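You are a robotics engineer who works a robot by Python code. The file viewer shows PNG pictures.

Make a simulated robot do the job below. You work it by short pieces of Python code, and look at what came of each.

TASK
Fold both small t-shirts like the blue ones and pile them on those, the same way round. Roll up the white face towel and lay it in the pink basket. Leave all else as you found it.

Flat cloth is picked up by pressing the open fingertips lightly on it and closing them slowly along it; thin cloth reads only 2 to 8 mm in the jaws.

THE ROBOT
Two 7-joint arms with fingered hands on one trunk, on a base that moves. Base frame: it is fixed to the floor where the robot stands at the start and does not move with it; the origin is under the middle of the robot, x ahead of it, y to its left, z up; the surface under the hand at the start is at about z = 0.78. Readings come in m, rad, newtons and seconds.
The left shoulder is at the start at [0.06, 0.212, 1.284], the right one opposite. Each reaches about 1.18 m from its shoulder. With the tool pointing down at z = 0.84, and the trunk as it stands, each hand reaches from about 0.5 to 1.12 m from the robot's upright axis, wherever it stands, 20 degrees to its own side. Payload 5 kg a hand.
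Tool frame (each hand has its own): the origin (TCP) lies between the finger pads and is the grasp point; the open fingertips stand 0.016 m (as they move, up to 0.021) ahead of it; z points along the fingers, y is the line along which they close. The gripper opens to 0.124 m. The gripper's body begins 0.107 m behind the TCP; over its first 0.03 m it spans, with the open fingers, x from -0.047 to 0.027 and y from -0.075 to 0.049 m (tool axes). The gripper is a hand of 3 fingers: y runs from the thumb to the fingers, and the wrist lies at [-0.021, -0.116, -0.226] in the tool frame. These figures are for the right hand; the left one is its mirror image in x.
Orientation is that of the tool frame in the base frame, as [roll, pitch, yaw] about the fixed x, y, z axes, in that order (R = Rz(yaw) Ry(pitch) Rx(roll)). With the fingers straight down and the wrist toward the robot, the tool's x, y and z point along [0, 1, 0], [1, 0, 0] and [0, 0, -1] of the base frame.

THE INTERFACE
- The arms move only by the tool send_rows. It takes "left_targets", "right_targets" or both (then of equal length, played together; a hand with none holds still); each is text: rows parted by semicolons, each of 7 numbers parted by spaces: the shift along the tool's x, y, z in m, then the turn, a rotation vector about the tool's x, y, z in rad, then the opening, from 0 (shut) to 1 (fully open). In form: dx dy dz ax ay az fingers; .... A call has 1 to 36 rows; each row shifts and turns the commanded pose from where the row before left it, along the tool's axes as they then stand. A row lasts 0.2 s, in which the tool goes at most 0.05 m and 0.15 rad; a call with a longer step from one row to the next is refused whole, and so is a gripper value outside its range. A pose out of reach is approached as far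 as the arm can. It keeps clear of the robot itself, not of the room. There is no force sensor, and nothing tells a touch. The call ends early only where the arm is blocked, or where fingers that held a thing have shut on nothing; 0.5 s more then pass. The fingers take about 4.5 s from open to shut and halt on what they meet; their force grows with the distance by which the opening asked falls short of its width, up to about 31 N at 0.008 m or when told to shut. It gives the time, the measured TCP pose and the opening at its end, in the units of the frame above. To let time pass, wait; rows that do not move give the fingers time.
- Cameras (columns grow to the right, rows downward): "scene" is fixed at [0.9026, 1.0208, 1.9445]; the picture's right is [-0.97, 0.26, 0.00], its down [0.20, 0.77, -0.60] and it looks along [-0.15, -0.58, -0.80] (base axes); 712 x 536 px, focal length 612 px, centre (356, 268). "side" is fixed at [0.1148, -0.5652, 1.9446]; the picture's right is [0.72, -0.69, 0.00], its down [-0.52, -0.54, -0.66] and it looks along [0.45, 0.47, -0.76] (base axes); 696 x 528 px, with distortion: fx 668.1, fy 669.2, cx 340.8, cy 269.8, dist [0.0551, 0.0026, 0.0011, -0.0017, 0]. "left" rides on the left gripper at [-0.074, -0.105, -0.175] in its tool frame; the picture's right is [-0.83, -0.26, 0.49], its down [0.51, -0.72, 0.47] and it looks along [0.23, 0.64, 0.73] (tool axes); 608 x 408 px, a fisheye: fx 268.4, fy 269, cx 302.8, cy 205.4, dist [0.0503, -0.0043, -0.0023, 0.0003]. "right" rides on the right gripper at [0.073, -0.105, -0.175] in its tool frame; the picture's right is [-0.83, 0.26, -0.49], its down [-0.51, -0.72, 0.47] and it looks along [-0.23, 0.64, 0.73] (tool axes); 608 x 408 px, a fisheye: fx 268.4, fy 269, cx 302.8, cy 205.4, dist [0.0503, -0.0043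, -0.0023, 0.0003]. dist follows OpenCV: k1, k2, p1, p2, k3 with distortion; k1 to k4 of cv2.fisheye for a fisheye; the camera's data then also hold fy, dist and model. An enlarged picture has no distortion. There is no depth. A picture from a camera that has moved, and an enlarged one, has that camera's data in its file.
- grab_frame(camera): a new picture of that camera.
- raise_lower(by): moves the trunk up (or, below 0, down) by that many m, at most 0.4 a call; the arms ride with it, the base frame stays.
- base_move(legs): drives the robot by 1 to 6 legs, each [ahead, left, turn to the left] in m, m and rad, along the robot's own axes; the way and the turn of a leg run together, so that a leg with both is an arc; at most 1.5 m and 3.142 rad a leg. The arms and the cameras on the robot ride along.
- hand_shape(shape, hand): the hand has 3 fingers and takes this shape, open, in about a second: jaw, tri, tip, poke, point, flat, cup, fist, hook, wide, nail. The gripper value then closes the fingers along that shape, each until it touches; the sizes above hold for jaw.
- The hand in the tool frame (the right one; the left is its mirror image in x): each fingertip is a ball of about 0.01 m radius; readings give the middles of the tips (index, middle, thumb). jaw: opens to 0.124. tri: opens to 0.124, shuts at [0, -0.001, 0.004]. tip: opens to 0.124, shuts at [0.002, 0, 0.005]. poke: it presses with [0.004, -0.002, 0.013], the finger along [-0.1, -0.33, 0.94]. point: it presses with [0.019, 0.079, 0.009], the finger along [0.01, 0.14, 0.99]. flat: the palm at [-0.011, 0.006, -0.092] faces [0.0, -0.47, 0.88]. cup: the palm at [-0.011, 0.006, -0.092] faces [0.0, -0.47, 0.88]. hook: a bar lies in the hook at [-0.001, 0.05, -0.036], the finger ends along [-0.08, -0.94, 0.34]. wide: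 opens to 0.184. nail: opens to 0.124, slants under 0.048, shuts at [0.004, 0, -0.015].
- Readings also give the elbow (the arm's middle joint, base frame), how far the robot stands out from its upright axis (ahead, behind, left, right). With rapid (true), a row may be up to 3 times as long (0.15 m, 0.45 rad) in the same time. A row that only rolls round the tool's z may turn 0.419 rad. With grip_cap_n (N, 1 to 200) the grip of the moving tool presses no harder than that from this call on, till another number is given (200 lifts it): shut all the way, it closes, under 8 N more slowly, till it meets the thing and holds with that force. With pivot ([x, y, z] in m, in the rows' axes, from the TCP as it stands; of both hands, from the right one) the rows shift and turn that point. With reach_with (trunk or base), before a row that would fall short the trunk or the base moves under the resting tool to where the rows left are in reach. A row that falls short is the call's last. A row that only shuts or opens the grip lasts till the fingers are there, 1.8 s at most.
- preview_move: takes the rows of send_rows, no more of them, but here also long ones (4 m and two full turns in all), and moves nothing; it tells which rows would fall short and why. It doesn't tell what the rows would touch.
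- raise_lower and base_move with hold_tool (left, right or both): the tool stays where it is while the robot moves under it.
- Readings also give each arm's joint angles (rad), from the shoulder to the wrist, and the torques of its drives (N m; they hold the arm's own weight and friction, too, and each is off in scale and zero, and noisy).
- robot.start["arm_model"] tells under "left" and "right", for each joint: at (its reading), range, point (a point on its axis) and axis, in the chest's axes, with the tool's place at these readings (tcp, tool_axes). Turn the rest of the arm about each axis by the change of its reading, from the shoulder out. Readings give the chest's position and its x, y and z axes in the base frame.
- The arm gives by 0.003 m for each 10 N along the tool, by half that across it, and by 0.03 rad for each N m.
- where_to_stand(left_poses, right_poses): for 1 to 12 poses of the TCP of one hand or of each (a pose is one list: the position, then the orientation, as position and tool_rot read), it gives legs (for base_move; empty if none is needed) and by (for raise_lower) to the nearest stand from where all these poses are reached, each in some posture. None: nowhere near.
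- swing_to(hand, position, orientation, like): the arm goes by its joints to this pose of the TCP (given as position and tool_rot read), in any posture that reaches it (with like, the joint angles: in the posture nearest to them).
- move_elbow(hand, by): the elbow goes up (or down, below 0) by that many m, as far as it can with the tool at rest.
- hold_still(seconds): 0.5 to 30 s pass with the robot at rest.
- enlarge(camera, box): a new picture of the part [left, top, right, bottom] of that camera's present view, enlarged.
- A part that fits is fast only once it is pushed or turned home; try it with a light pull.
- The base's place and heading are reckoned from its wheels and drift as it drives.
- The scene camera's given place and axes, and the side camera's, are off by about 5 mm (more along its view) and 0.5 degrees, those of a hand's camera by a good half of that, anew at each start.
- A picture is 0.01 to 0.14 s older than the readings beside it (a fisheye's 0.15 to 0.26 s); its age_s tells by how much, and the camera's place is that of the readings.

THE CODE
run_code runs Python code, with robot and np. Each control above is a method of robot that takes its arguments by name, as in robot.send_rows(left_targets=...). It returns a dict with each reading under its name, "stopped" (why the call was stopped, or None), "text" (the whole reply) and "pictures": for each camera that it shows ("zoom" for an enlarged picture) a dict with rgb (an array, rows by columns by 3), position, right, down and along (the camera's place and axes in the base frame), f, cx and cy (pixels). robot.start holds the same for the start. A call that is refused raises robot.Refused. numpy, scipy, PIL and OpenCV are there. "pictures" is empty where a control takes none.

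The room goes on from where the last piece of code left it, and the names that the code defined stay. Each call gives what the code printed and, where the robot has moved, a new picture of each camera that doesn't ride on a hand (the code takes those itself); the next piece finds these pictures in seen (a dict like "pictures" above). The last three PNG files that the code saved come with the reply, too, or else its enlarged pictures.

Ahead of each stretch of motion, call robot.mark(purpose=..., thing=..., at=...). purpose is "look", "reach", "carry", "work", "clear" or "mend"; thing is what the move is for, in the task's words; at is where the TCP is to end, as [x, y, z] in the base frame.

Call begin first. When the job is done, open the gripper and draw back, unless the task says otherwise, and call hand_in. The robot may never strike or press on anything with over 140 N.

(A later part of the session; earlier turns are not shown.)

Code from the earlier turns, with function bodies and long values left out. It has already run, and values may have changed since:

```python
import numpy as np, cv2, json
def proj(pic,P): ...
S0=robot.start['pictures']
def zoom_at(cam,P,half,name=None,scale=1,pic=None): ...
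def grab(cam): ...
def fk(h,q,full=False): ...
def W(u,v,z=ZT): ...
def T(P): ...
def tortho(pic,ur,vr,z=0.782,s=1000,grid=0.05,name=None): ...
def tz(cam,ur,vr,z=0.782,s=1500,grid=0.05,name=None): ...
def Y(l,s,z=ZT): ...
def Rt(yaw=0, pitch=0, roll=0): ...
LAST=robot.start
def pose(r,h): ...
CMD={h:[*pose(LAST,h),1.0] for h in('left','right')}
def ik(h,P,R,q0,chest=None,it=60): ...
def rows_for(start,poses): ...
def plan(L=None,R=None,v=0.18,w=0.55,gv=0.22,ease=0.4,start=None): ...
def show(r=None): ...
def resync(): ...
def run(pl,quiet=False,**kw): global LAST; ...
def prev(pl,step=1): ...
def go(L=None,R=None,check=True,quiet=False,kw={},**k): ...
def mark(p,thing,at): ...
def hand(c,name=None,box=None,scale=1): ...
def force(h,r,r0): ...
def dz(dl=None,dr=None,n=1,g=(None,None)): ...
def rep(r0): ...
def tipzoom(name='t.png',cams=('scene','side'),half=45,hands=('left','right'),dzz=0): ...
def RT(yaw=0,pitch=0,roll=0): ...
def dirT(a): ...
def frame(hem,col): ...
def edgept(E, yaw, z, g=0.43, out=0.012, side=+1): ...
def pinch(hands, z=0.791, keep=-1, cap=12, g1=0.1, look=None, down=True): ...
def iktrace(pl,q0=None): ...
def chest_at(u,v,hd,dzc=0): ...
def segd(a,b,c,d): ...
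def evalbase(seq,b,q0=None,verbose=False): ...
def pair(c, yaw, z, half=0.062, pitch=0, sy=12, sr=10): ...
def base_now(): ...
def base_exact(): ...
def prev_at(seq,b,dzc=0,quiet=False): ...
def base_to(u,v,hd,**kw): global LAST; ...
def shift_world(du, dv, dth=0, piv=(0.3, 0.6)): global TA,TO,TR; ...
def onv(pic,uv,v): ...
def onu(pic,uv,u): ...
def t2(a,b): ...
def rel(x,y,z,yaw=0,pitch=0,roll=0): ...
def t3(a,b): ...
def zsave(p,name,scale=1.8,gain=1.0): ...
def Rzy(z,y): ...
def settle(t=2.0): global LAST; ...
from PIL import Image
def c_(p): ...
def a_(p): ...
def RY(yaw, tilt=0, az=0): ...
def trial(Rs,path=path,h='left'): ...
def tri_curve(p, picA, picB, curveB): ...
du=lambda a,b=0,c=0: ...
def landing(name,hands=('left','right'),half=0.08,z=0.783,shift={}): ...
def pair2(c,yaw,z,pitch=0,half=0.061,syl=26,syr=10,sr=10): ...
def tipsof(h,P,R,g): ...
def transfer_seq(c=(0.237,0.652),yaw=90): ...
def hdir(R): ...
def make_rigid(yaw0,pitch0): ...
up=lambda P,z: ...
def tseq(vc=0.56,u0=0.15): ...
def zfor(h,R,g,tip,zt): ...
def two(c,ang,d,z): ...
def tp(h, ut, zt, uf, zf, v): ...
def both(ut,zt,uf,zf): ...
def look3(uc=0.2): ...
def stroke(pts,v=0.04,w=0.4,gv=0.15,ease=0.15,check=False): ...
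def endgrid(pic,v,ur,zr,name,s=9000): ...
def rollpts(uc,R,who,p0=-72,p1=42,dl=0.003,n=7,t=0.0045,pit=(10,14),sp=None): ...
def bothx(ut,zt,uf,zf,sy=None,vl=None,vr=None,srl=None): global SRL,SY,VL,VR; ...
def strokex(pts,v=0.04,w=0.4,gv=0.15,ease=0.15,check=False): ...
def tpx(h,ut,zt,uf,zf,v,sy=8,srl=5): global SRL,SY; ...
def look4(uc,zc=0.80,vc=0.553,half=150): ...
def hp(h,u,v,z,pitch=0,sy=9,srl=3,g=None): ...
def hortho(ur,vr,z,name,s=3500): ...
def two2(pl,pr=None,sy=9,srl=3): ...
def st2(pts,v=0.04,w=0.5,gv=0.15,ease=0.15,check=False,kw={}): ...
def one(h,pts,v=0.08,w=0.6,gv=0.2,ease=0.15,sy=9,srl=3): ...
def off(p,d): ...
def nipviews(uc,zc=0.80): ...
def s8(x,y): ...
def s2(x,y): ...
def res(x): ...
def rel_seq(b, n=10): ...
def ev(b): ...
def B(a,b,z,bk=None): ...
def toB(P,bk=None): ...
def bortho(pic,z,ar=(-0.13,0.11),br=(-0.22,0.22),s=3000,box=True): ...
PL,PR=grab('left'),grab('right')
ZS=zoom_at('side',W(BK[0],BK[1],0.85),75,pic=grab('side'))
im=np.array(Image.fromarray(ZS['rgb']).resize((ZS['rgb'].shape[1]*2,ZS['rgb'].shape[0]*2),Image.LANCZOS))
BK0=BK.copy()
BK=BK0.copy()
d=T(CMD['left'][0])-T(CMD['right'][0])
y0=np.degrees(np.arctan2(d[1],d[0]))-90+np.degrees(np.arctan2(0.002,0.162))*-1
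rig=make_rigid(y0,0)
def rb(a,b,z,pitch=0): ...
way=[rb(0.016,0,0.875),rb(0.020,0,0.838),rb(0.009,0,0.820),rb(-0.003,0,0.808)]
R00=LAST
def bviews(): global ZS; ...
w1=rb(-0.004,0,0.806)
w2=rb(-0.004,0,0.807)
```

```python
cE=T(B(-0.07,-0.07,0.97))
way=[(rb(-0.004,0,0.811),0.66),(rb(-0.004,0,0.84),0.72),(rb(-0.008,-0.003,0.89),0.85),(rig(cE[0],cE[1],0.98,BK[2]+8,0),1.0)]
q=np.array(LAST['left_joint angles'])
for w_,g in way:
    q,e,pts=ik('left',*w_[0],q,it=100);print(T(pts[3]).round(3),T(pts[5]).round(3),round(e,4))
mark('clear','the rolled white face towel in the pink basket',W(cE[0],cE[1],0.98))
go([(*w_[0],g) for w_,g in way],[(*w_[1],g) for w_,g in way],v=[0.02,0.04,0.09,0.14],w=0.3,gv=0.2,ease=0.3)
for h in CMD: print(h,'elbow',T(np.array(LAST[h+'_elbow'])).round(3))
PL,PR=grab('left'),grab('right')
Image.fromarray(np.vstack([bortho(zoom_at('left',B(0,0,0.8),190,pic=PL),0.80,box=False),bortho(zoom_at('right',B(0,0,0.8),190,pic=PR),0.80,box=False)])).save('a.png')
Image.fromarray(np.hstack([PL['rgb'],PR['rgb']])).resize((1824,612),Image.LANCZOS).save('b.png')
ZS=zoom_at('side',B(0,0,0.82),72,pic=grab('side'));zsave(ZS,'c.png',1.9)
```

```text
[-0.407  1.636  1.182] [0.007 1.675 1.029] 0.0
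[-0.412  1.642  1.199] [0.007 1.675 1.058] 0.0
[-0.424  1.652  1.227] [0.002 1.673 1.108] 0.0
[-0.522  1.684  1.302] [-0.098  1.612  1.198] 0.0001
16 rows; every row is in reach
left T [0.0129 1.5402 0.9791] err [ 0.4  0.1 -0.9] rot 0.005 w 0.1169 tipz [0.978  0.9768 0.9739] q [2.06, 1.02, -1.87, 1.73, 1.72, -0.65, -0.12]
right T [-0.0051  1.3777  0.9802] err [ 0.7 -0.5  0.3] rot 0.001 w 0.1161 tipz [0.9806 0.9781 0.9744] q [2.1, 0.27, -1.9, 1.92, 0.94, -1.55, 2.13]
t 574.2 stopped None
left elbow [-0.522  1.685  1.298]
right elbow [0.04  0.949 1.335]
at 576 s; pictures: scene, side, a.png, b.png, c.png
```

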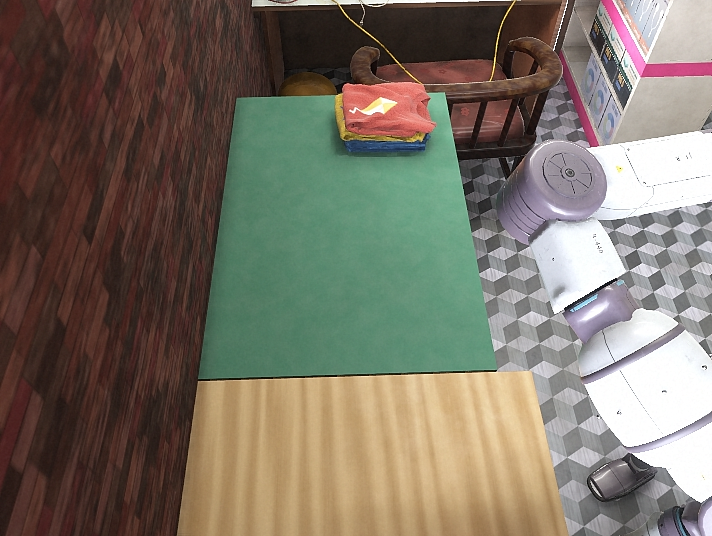

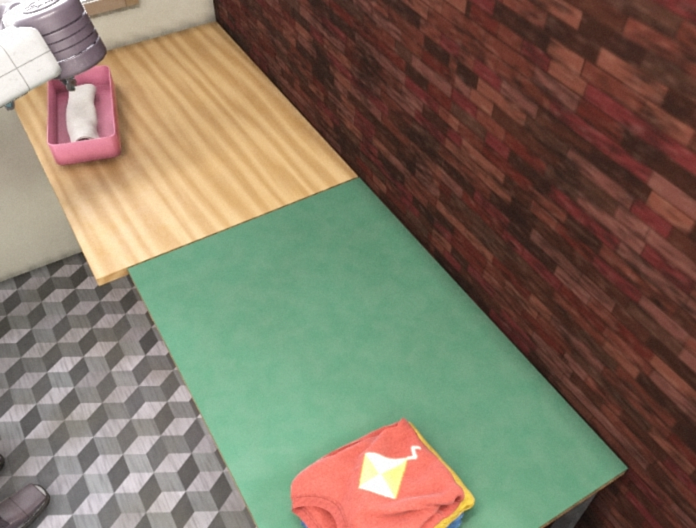

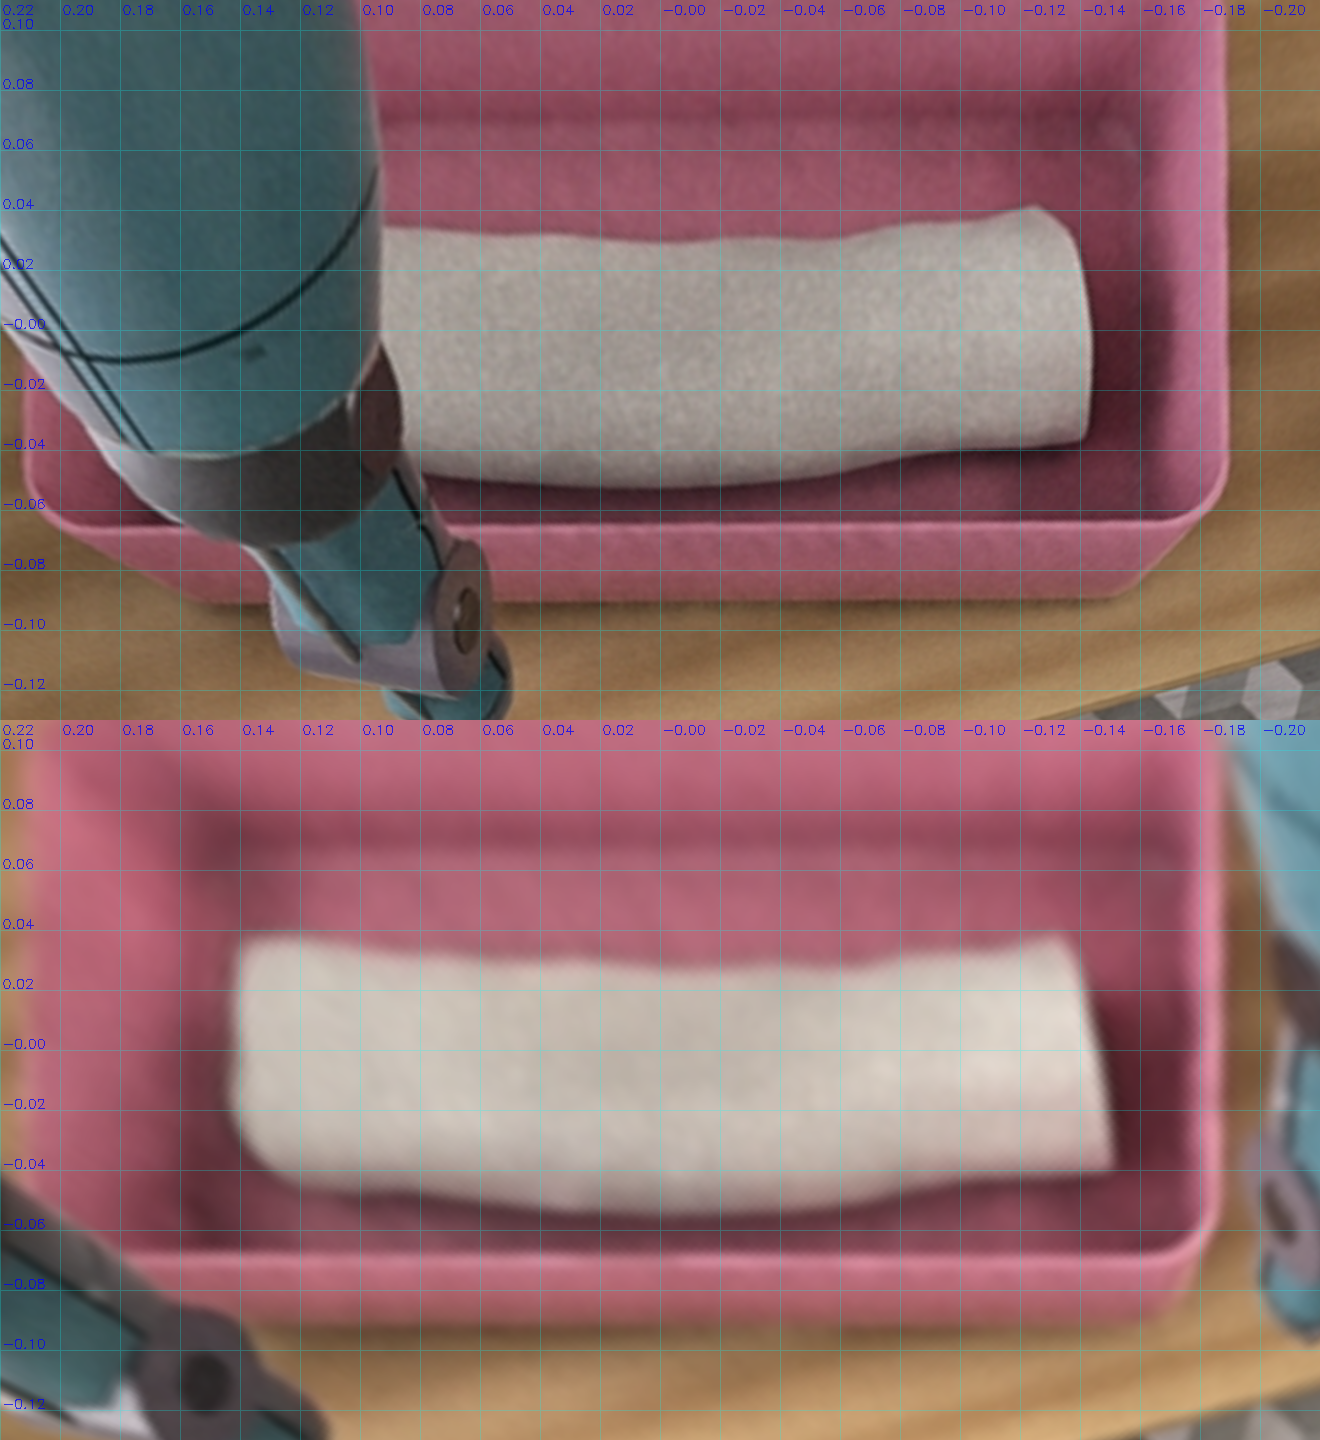

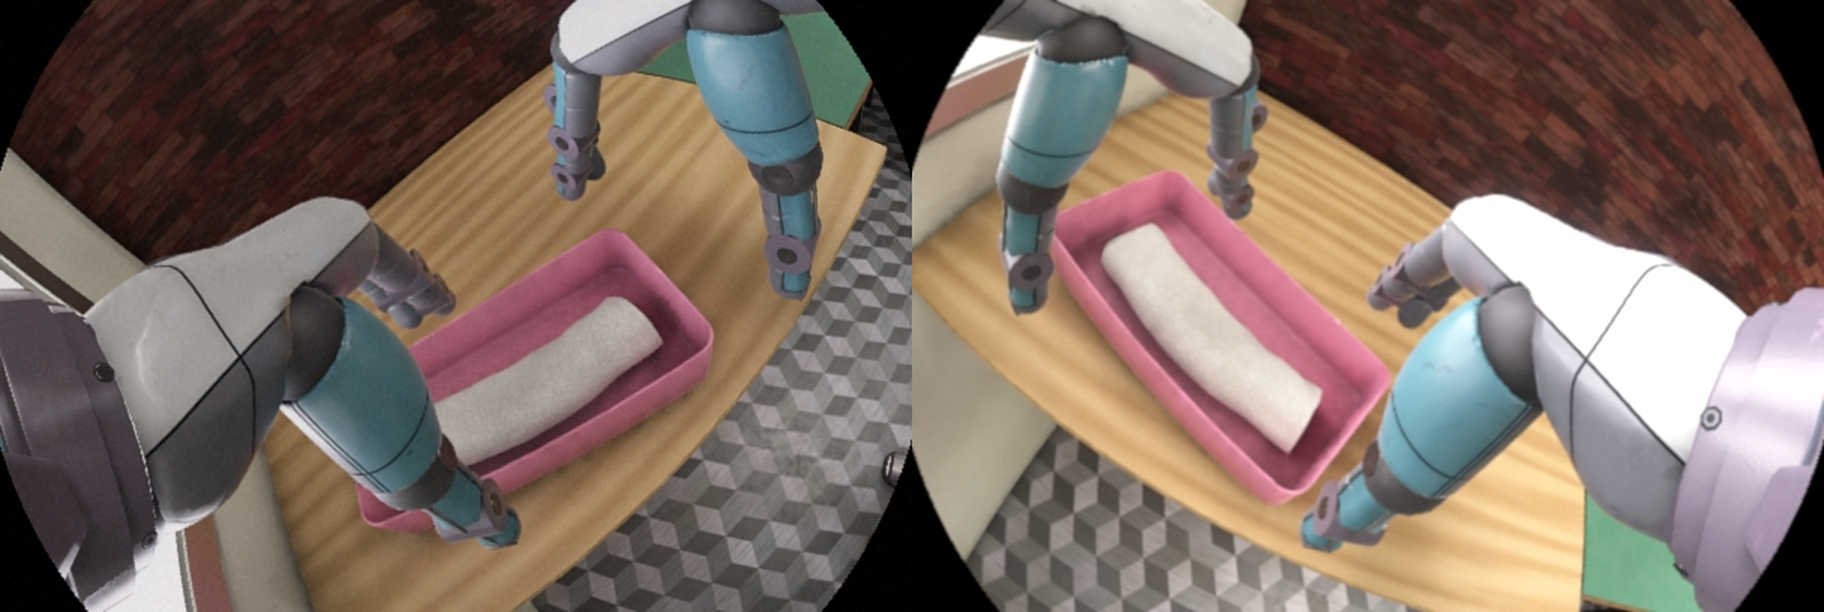

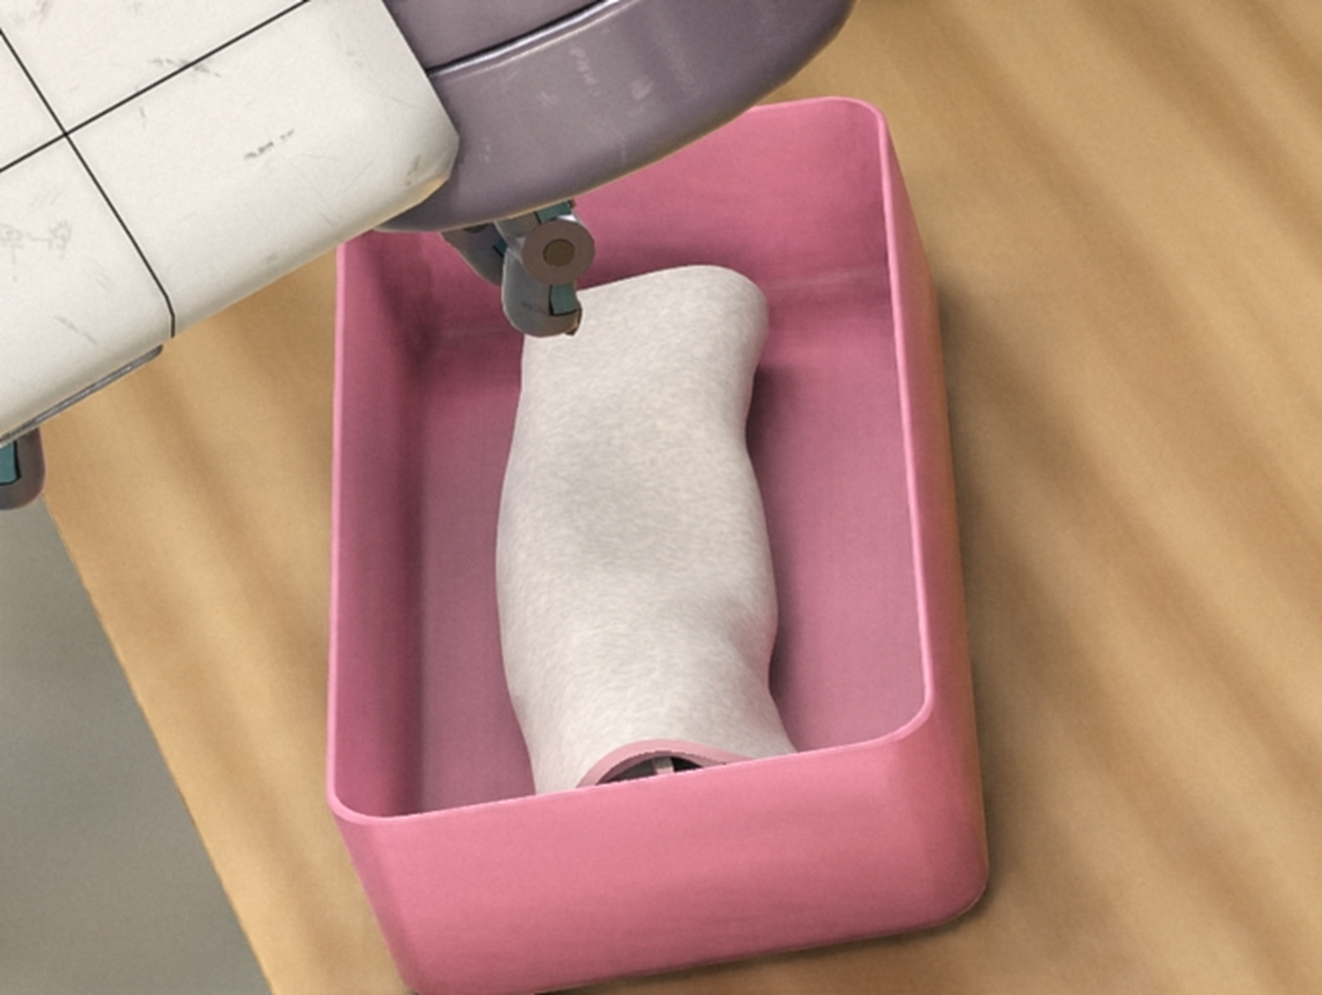

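```python
robot.hold_still(seconds=3)
a=zoom_at('scene',W(0.19,0.15,0.84),70,pic=grab('scene'));b=zoom_at('side',W(0.19,0.15,0.84),115,pic=grab('side'))
f=lambda p:np.array(Image.fromarray(p['rgb']).resize((900,680),Image.LANCZOS))
Image.fromarray(np.hstack([f(a),f(b)])).save('a.png')
s1,d1=grab('scene')['rgb'],grab('side')['rgb']
g=lambda x:np.array(Image.fromarray(x).resize((800,604),Image.LANCZOS))
Image.fromarray(np.vstack([np.hstack([g(S0['scene']['rgb']),g(s1)]),np.hstack([g(S0['side']['rgb']),g(d1)])])).save('b.png')
z=zoom_at('right',B(0,0,0.8),110,pic=grab('right'));zsave(z,'c.png',1.8)
```

```text
at 583 s; pictures: scene, side, a.png, b.png, c.png
```

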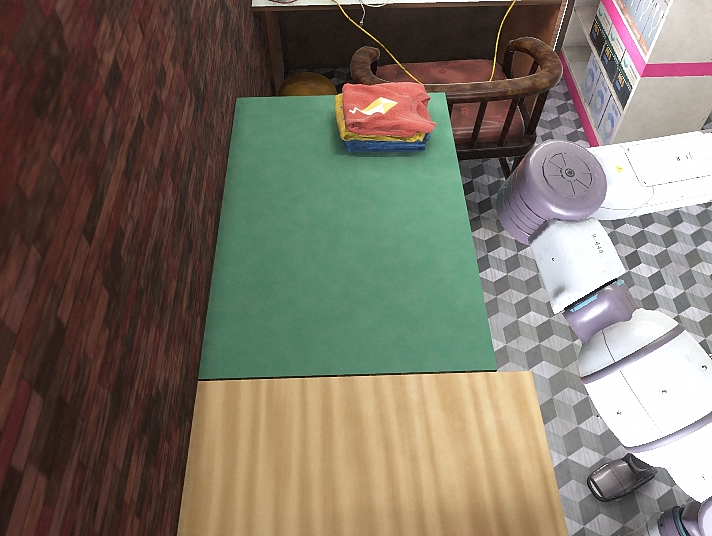

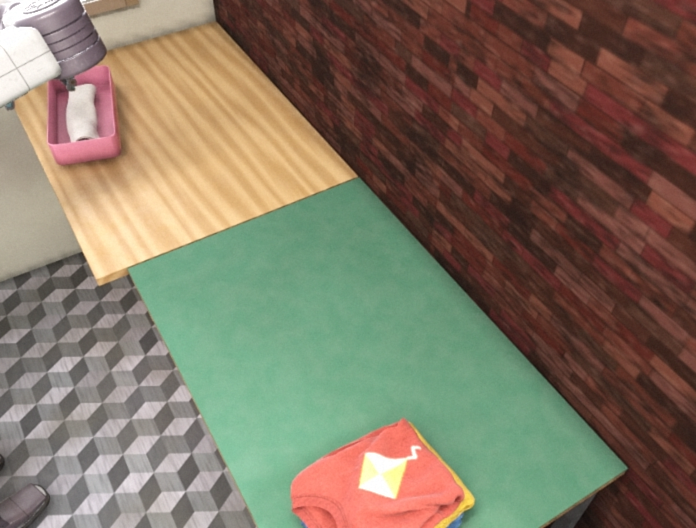

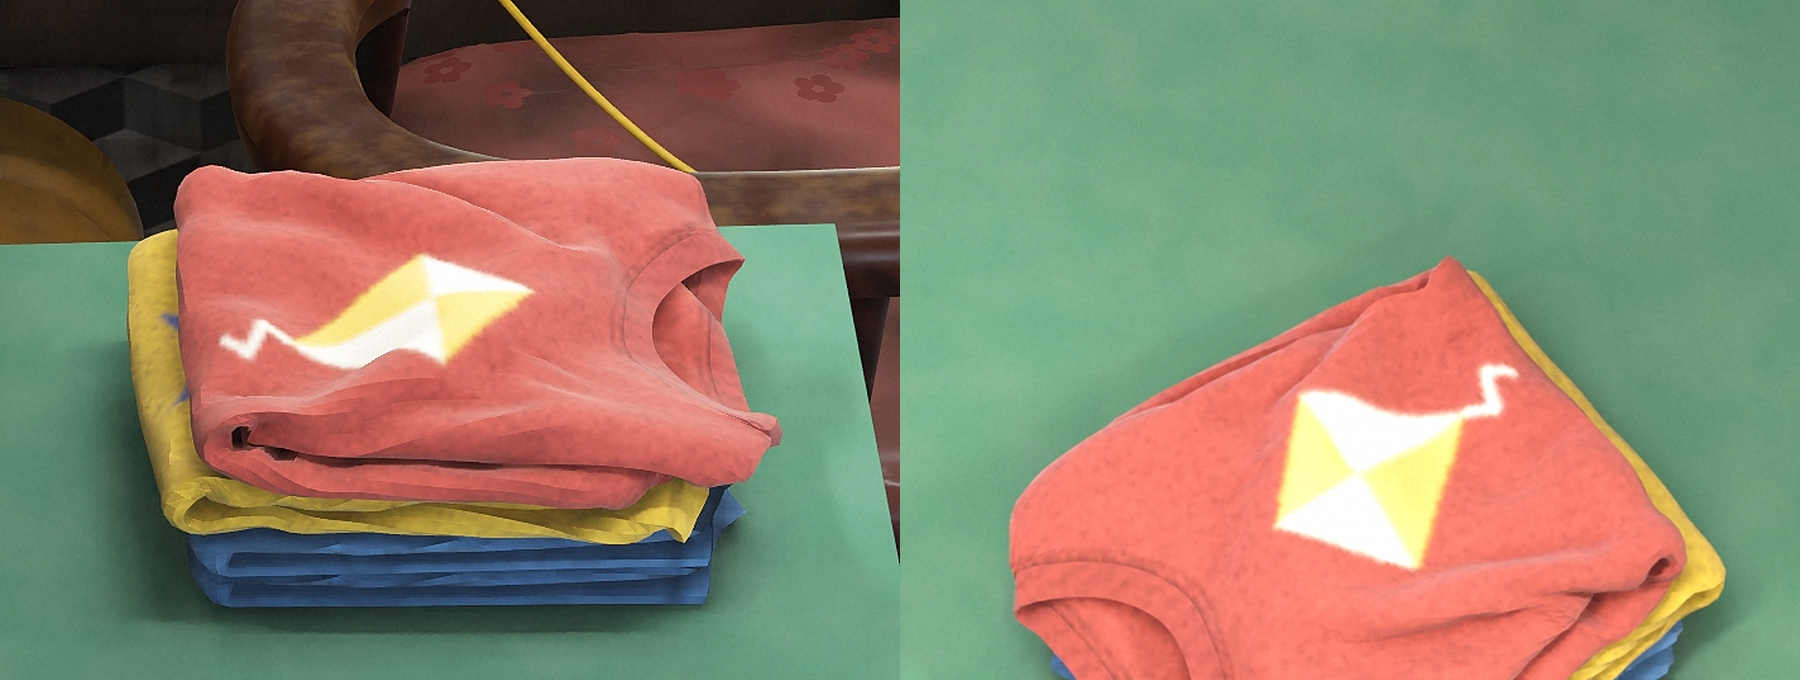

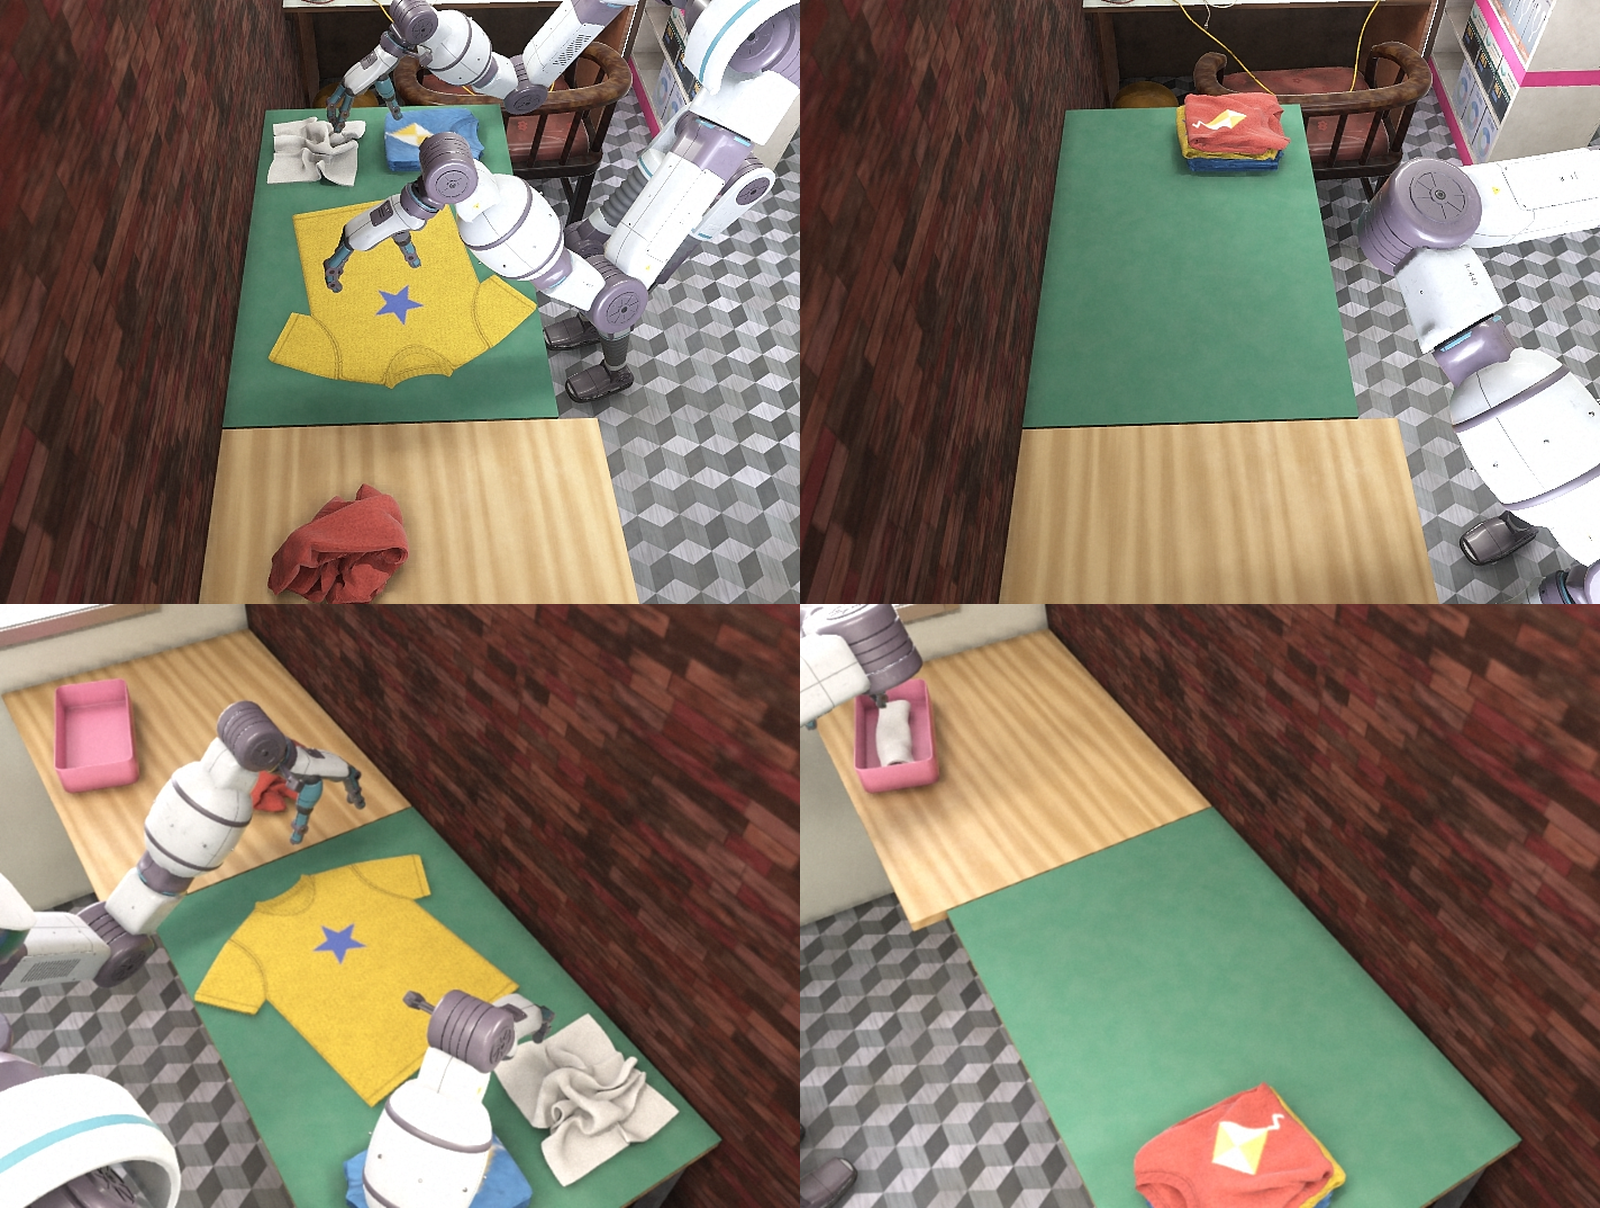

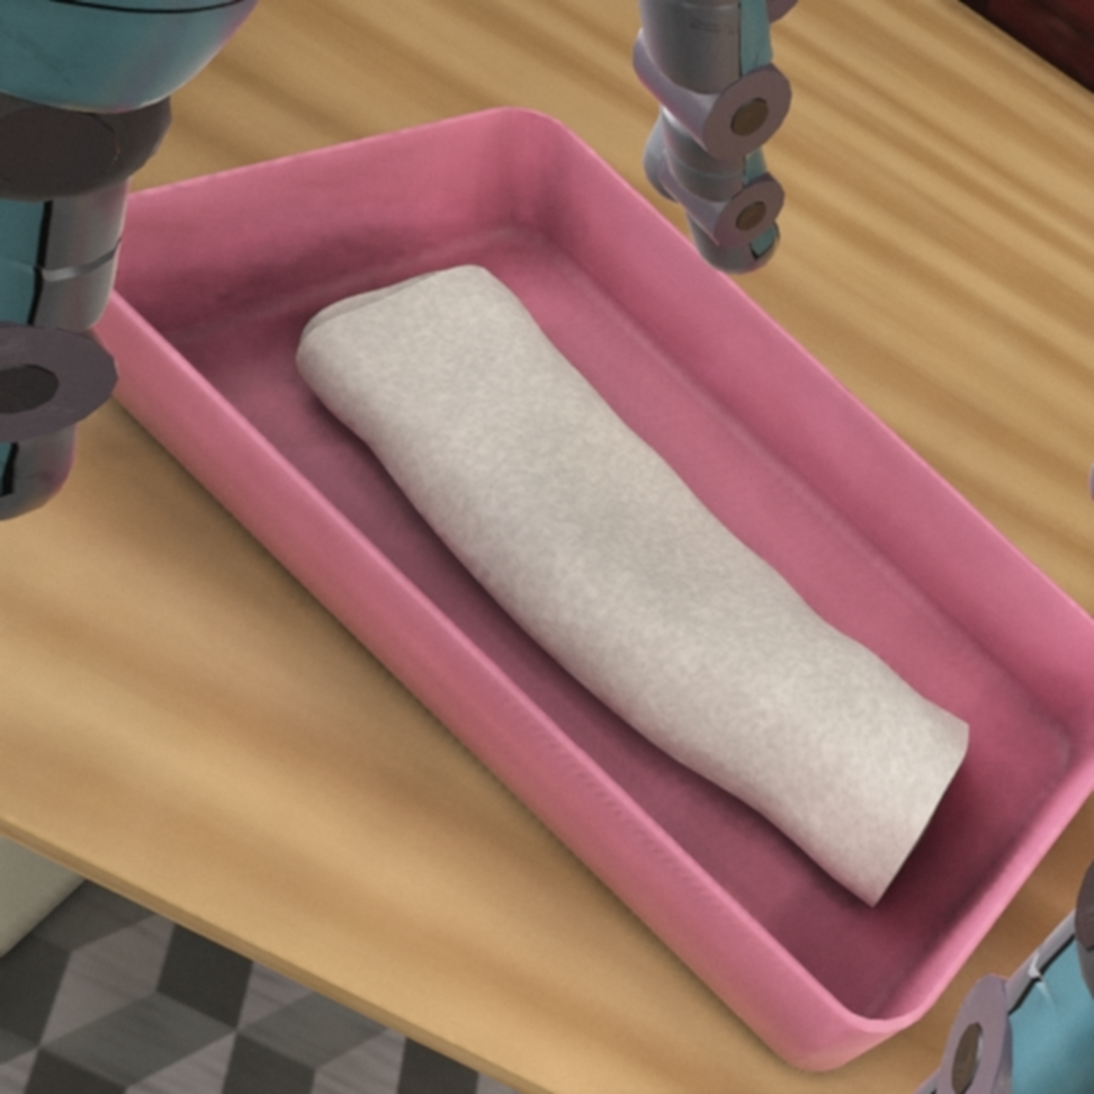

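Request:
hand_in()

```text
Handed in.
```

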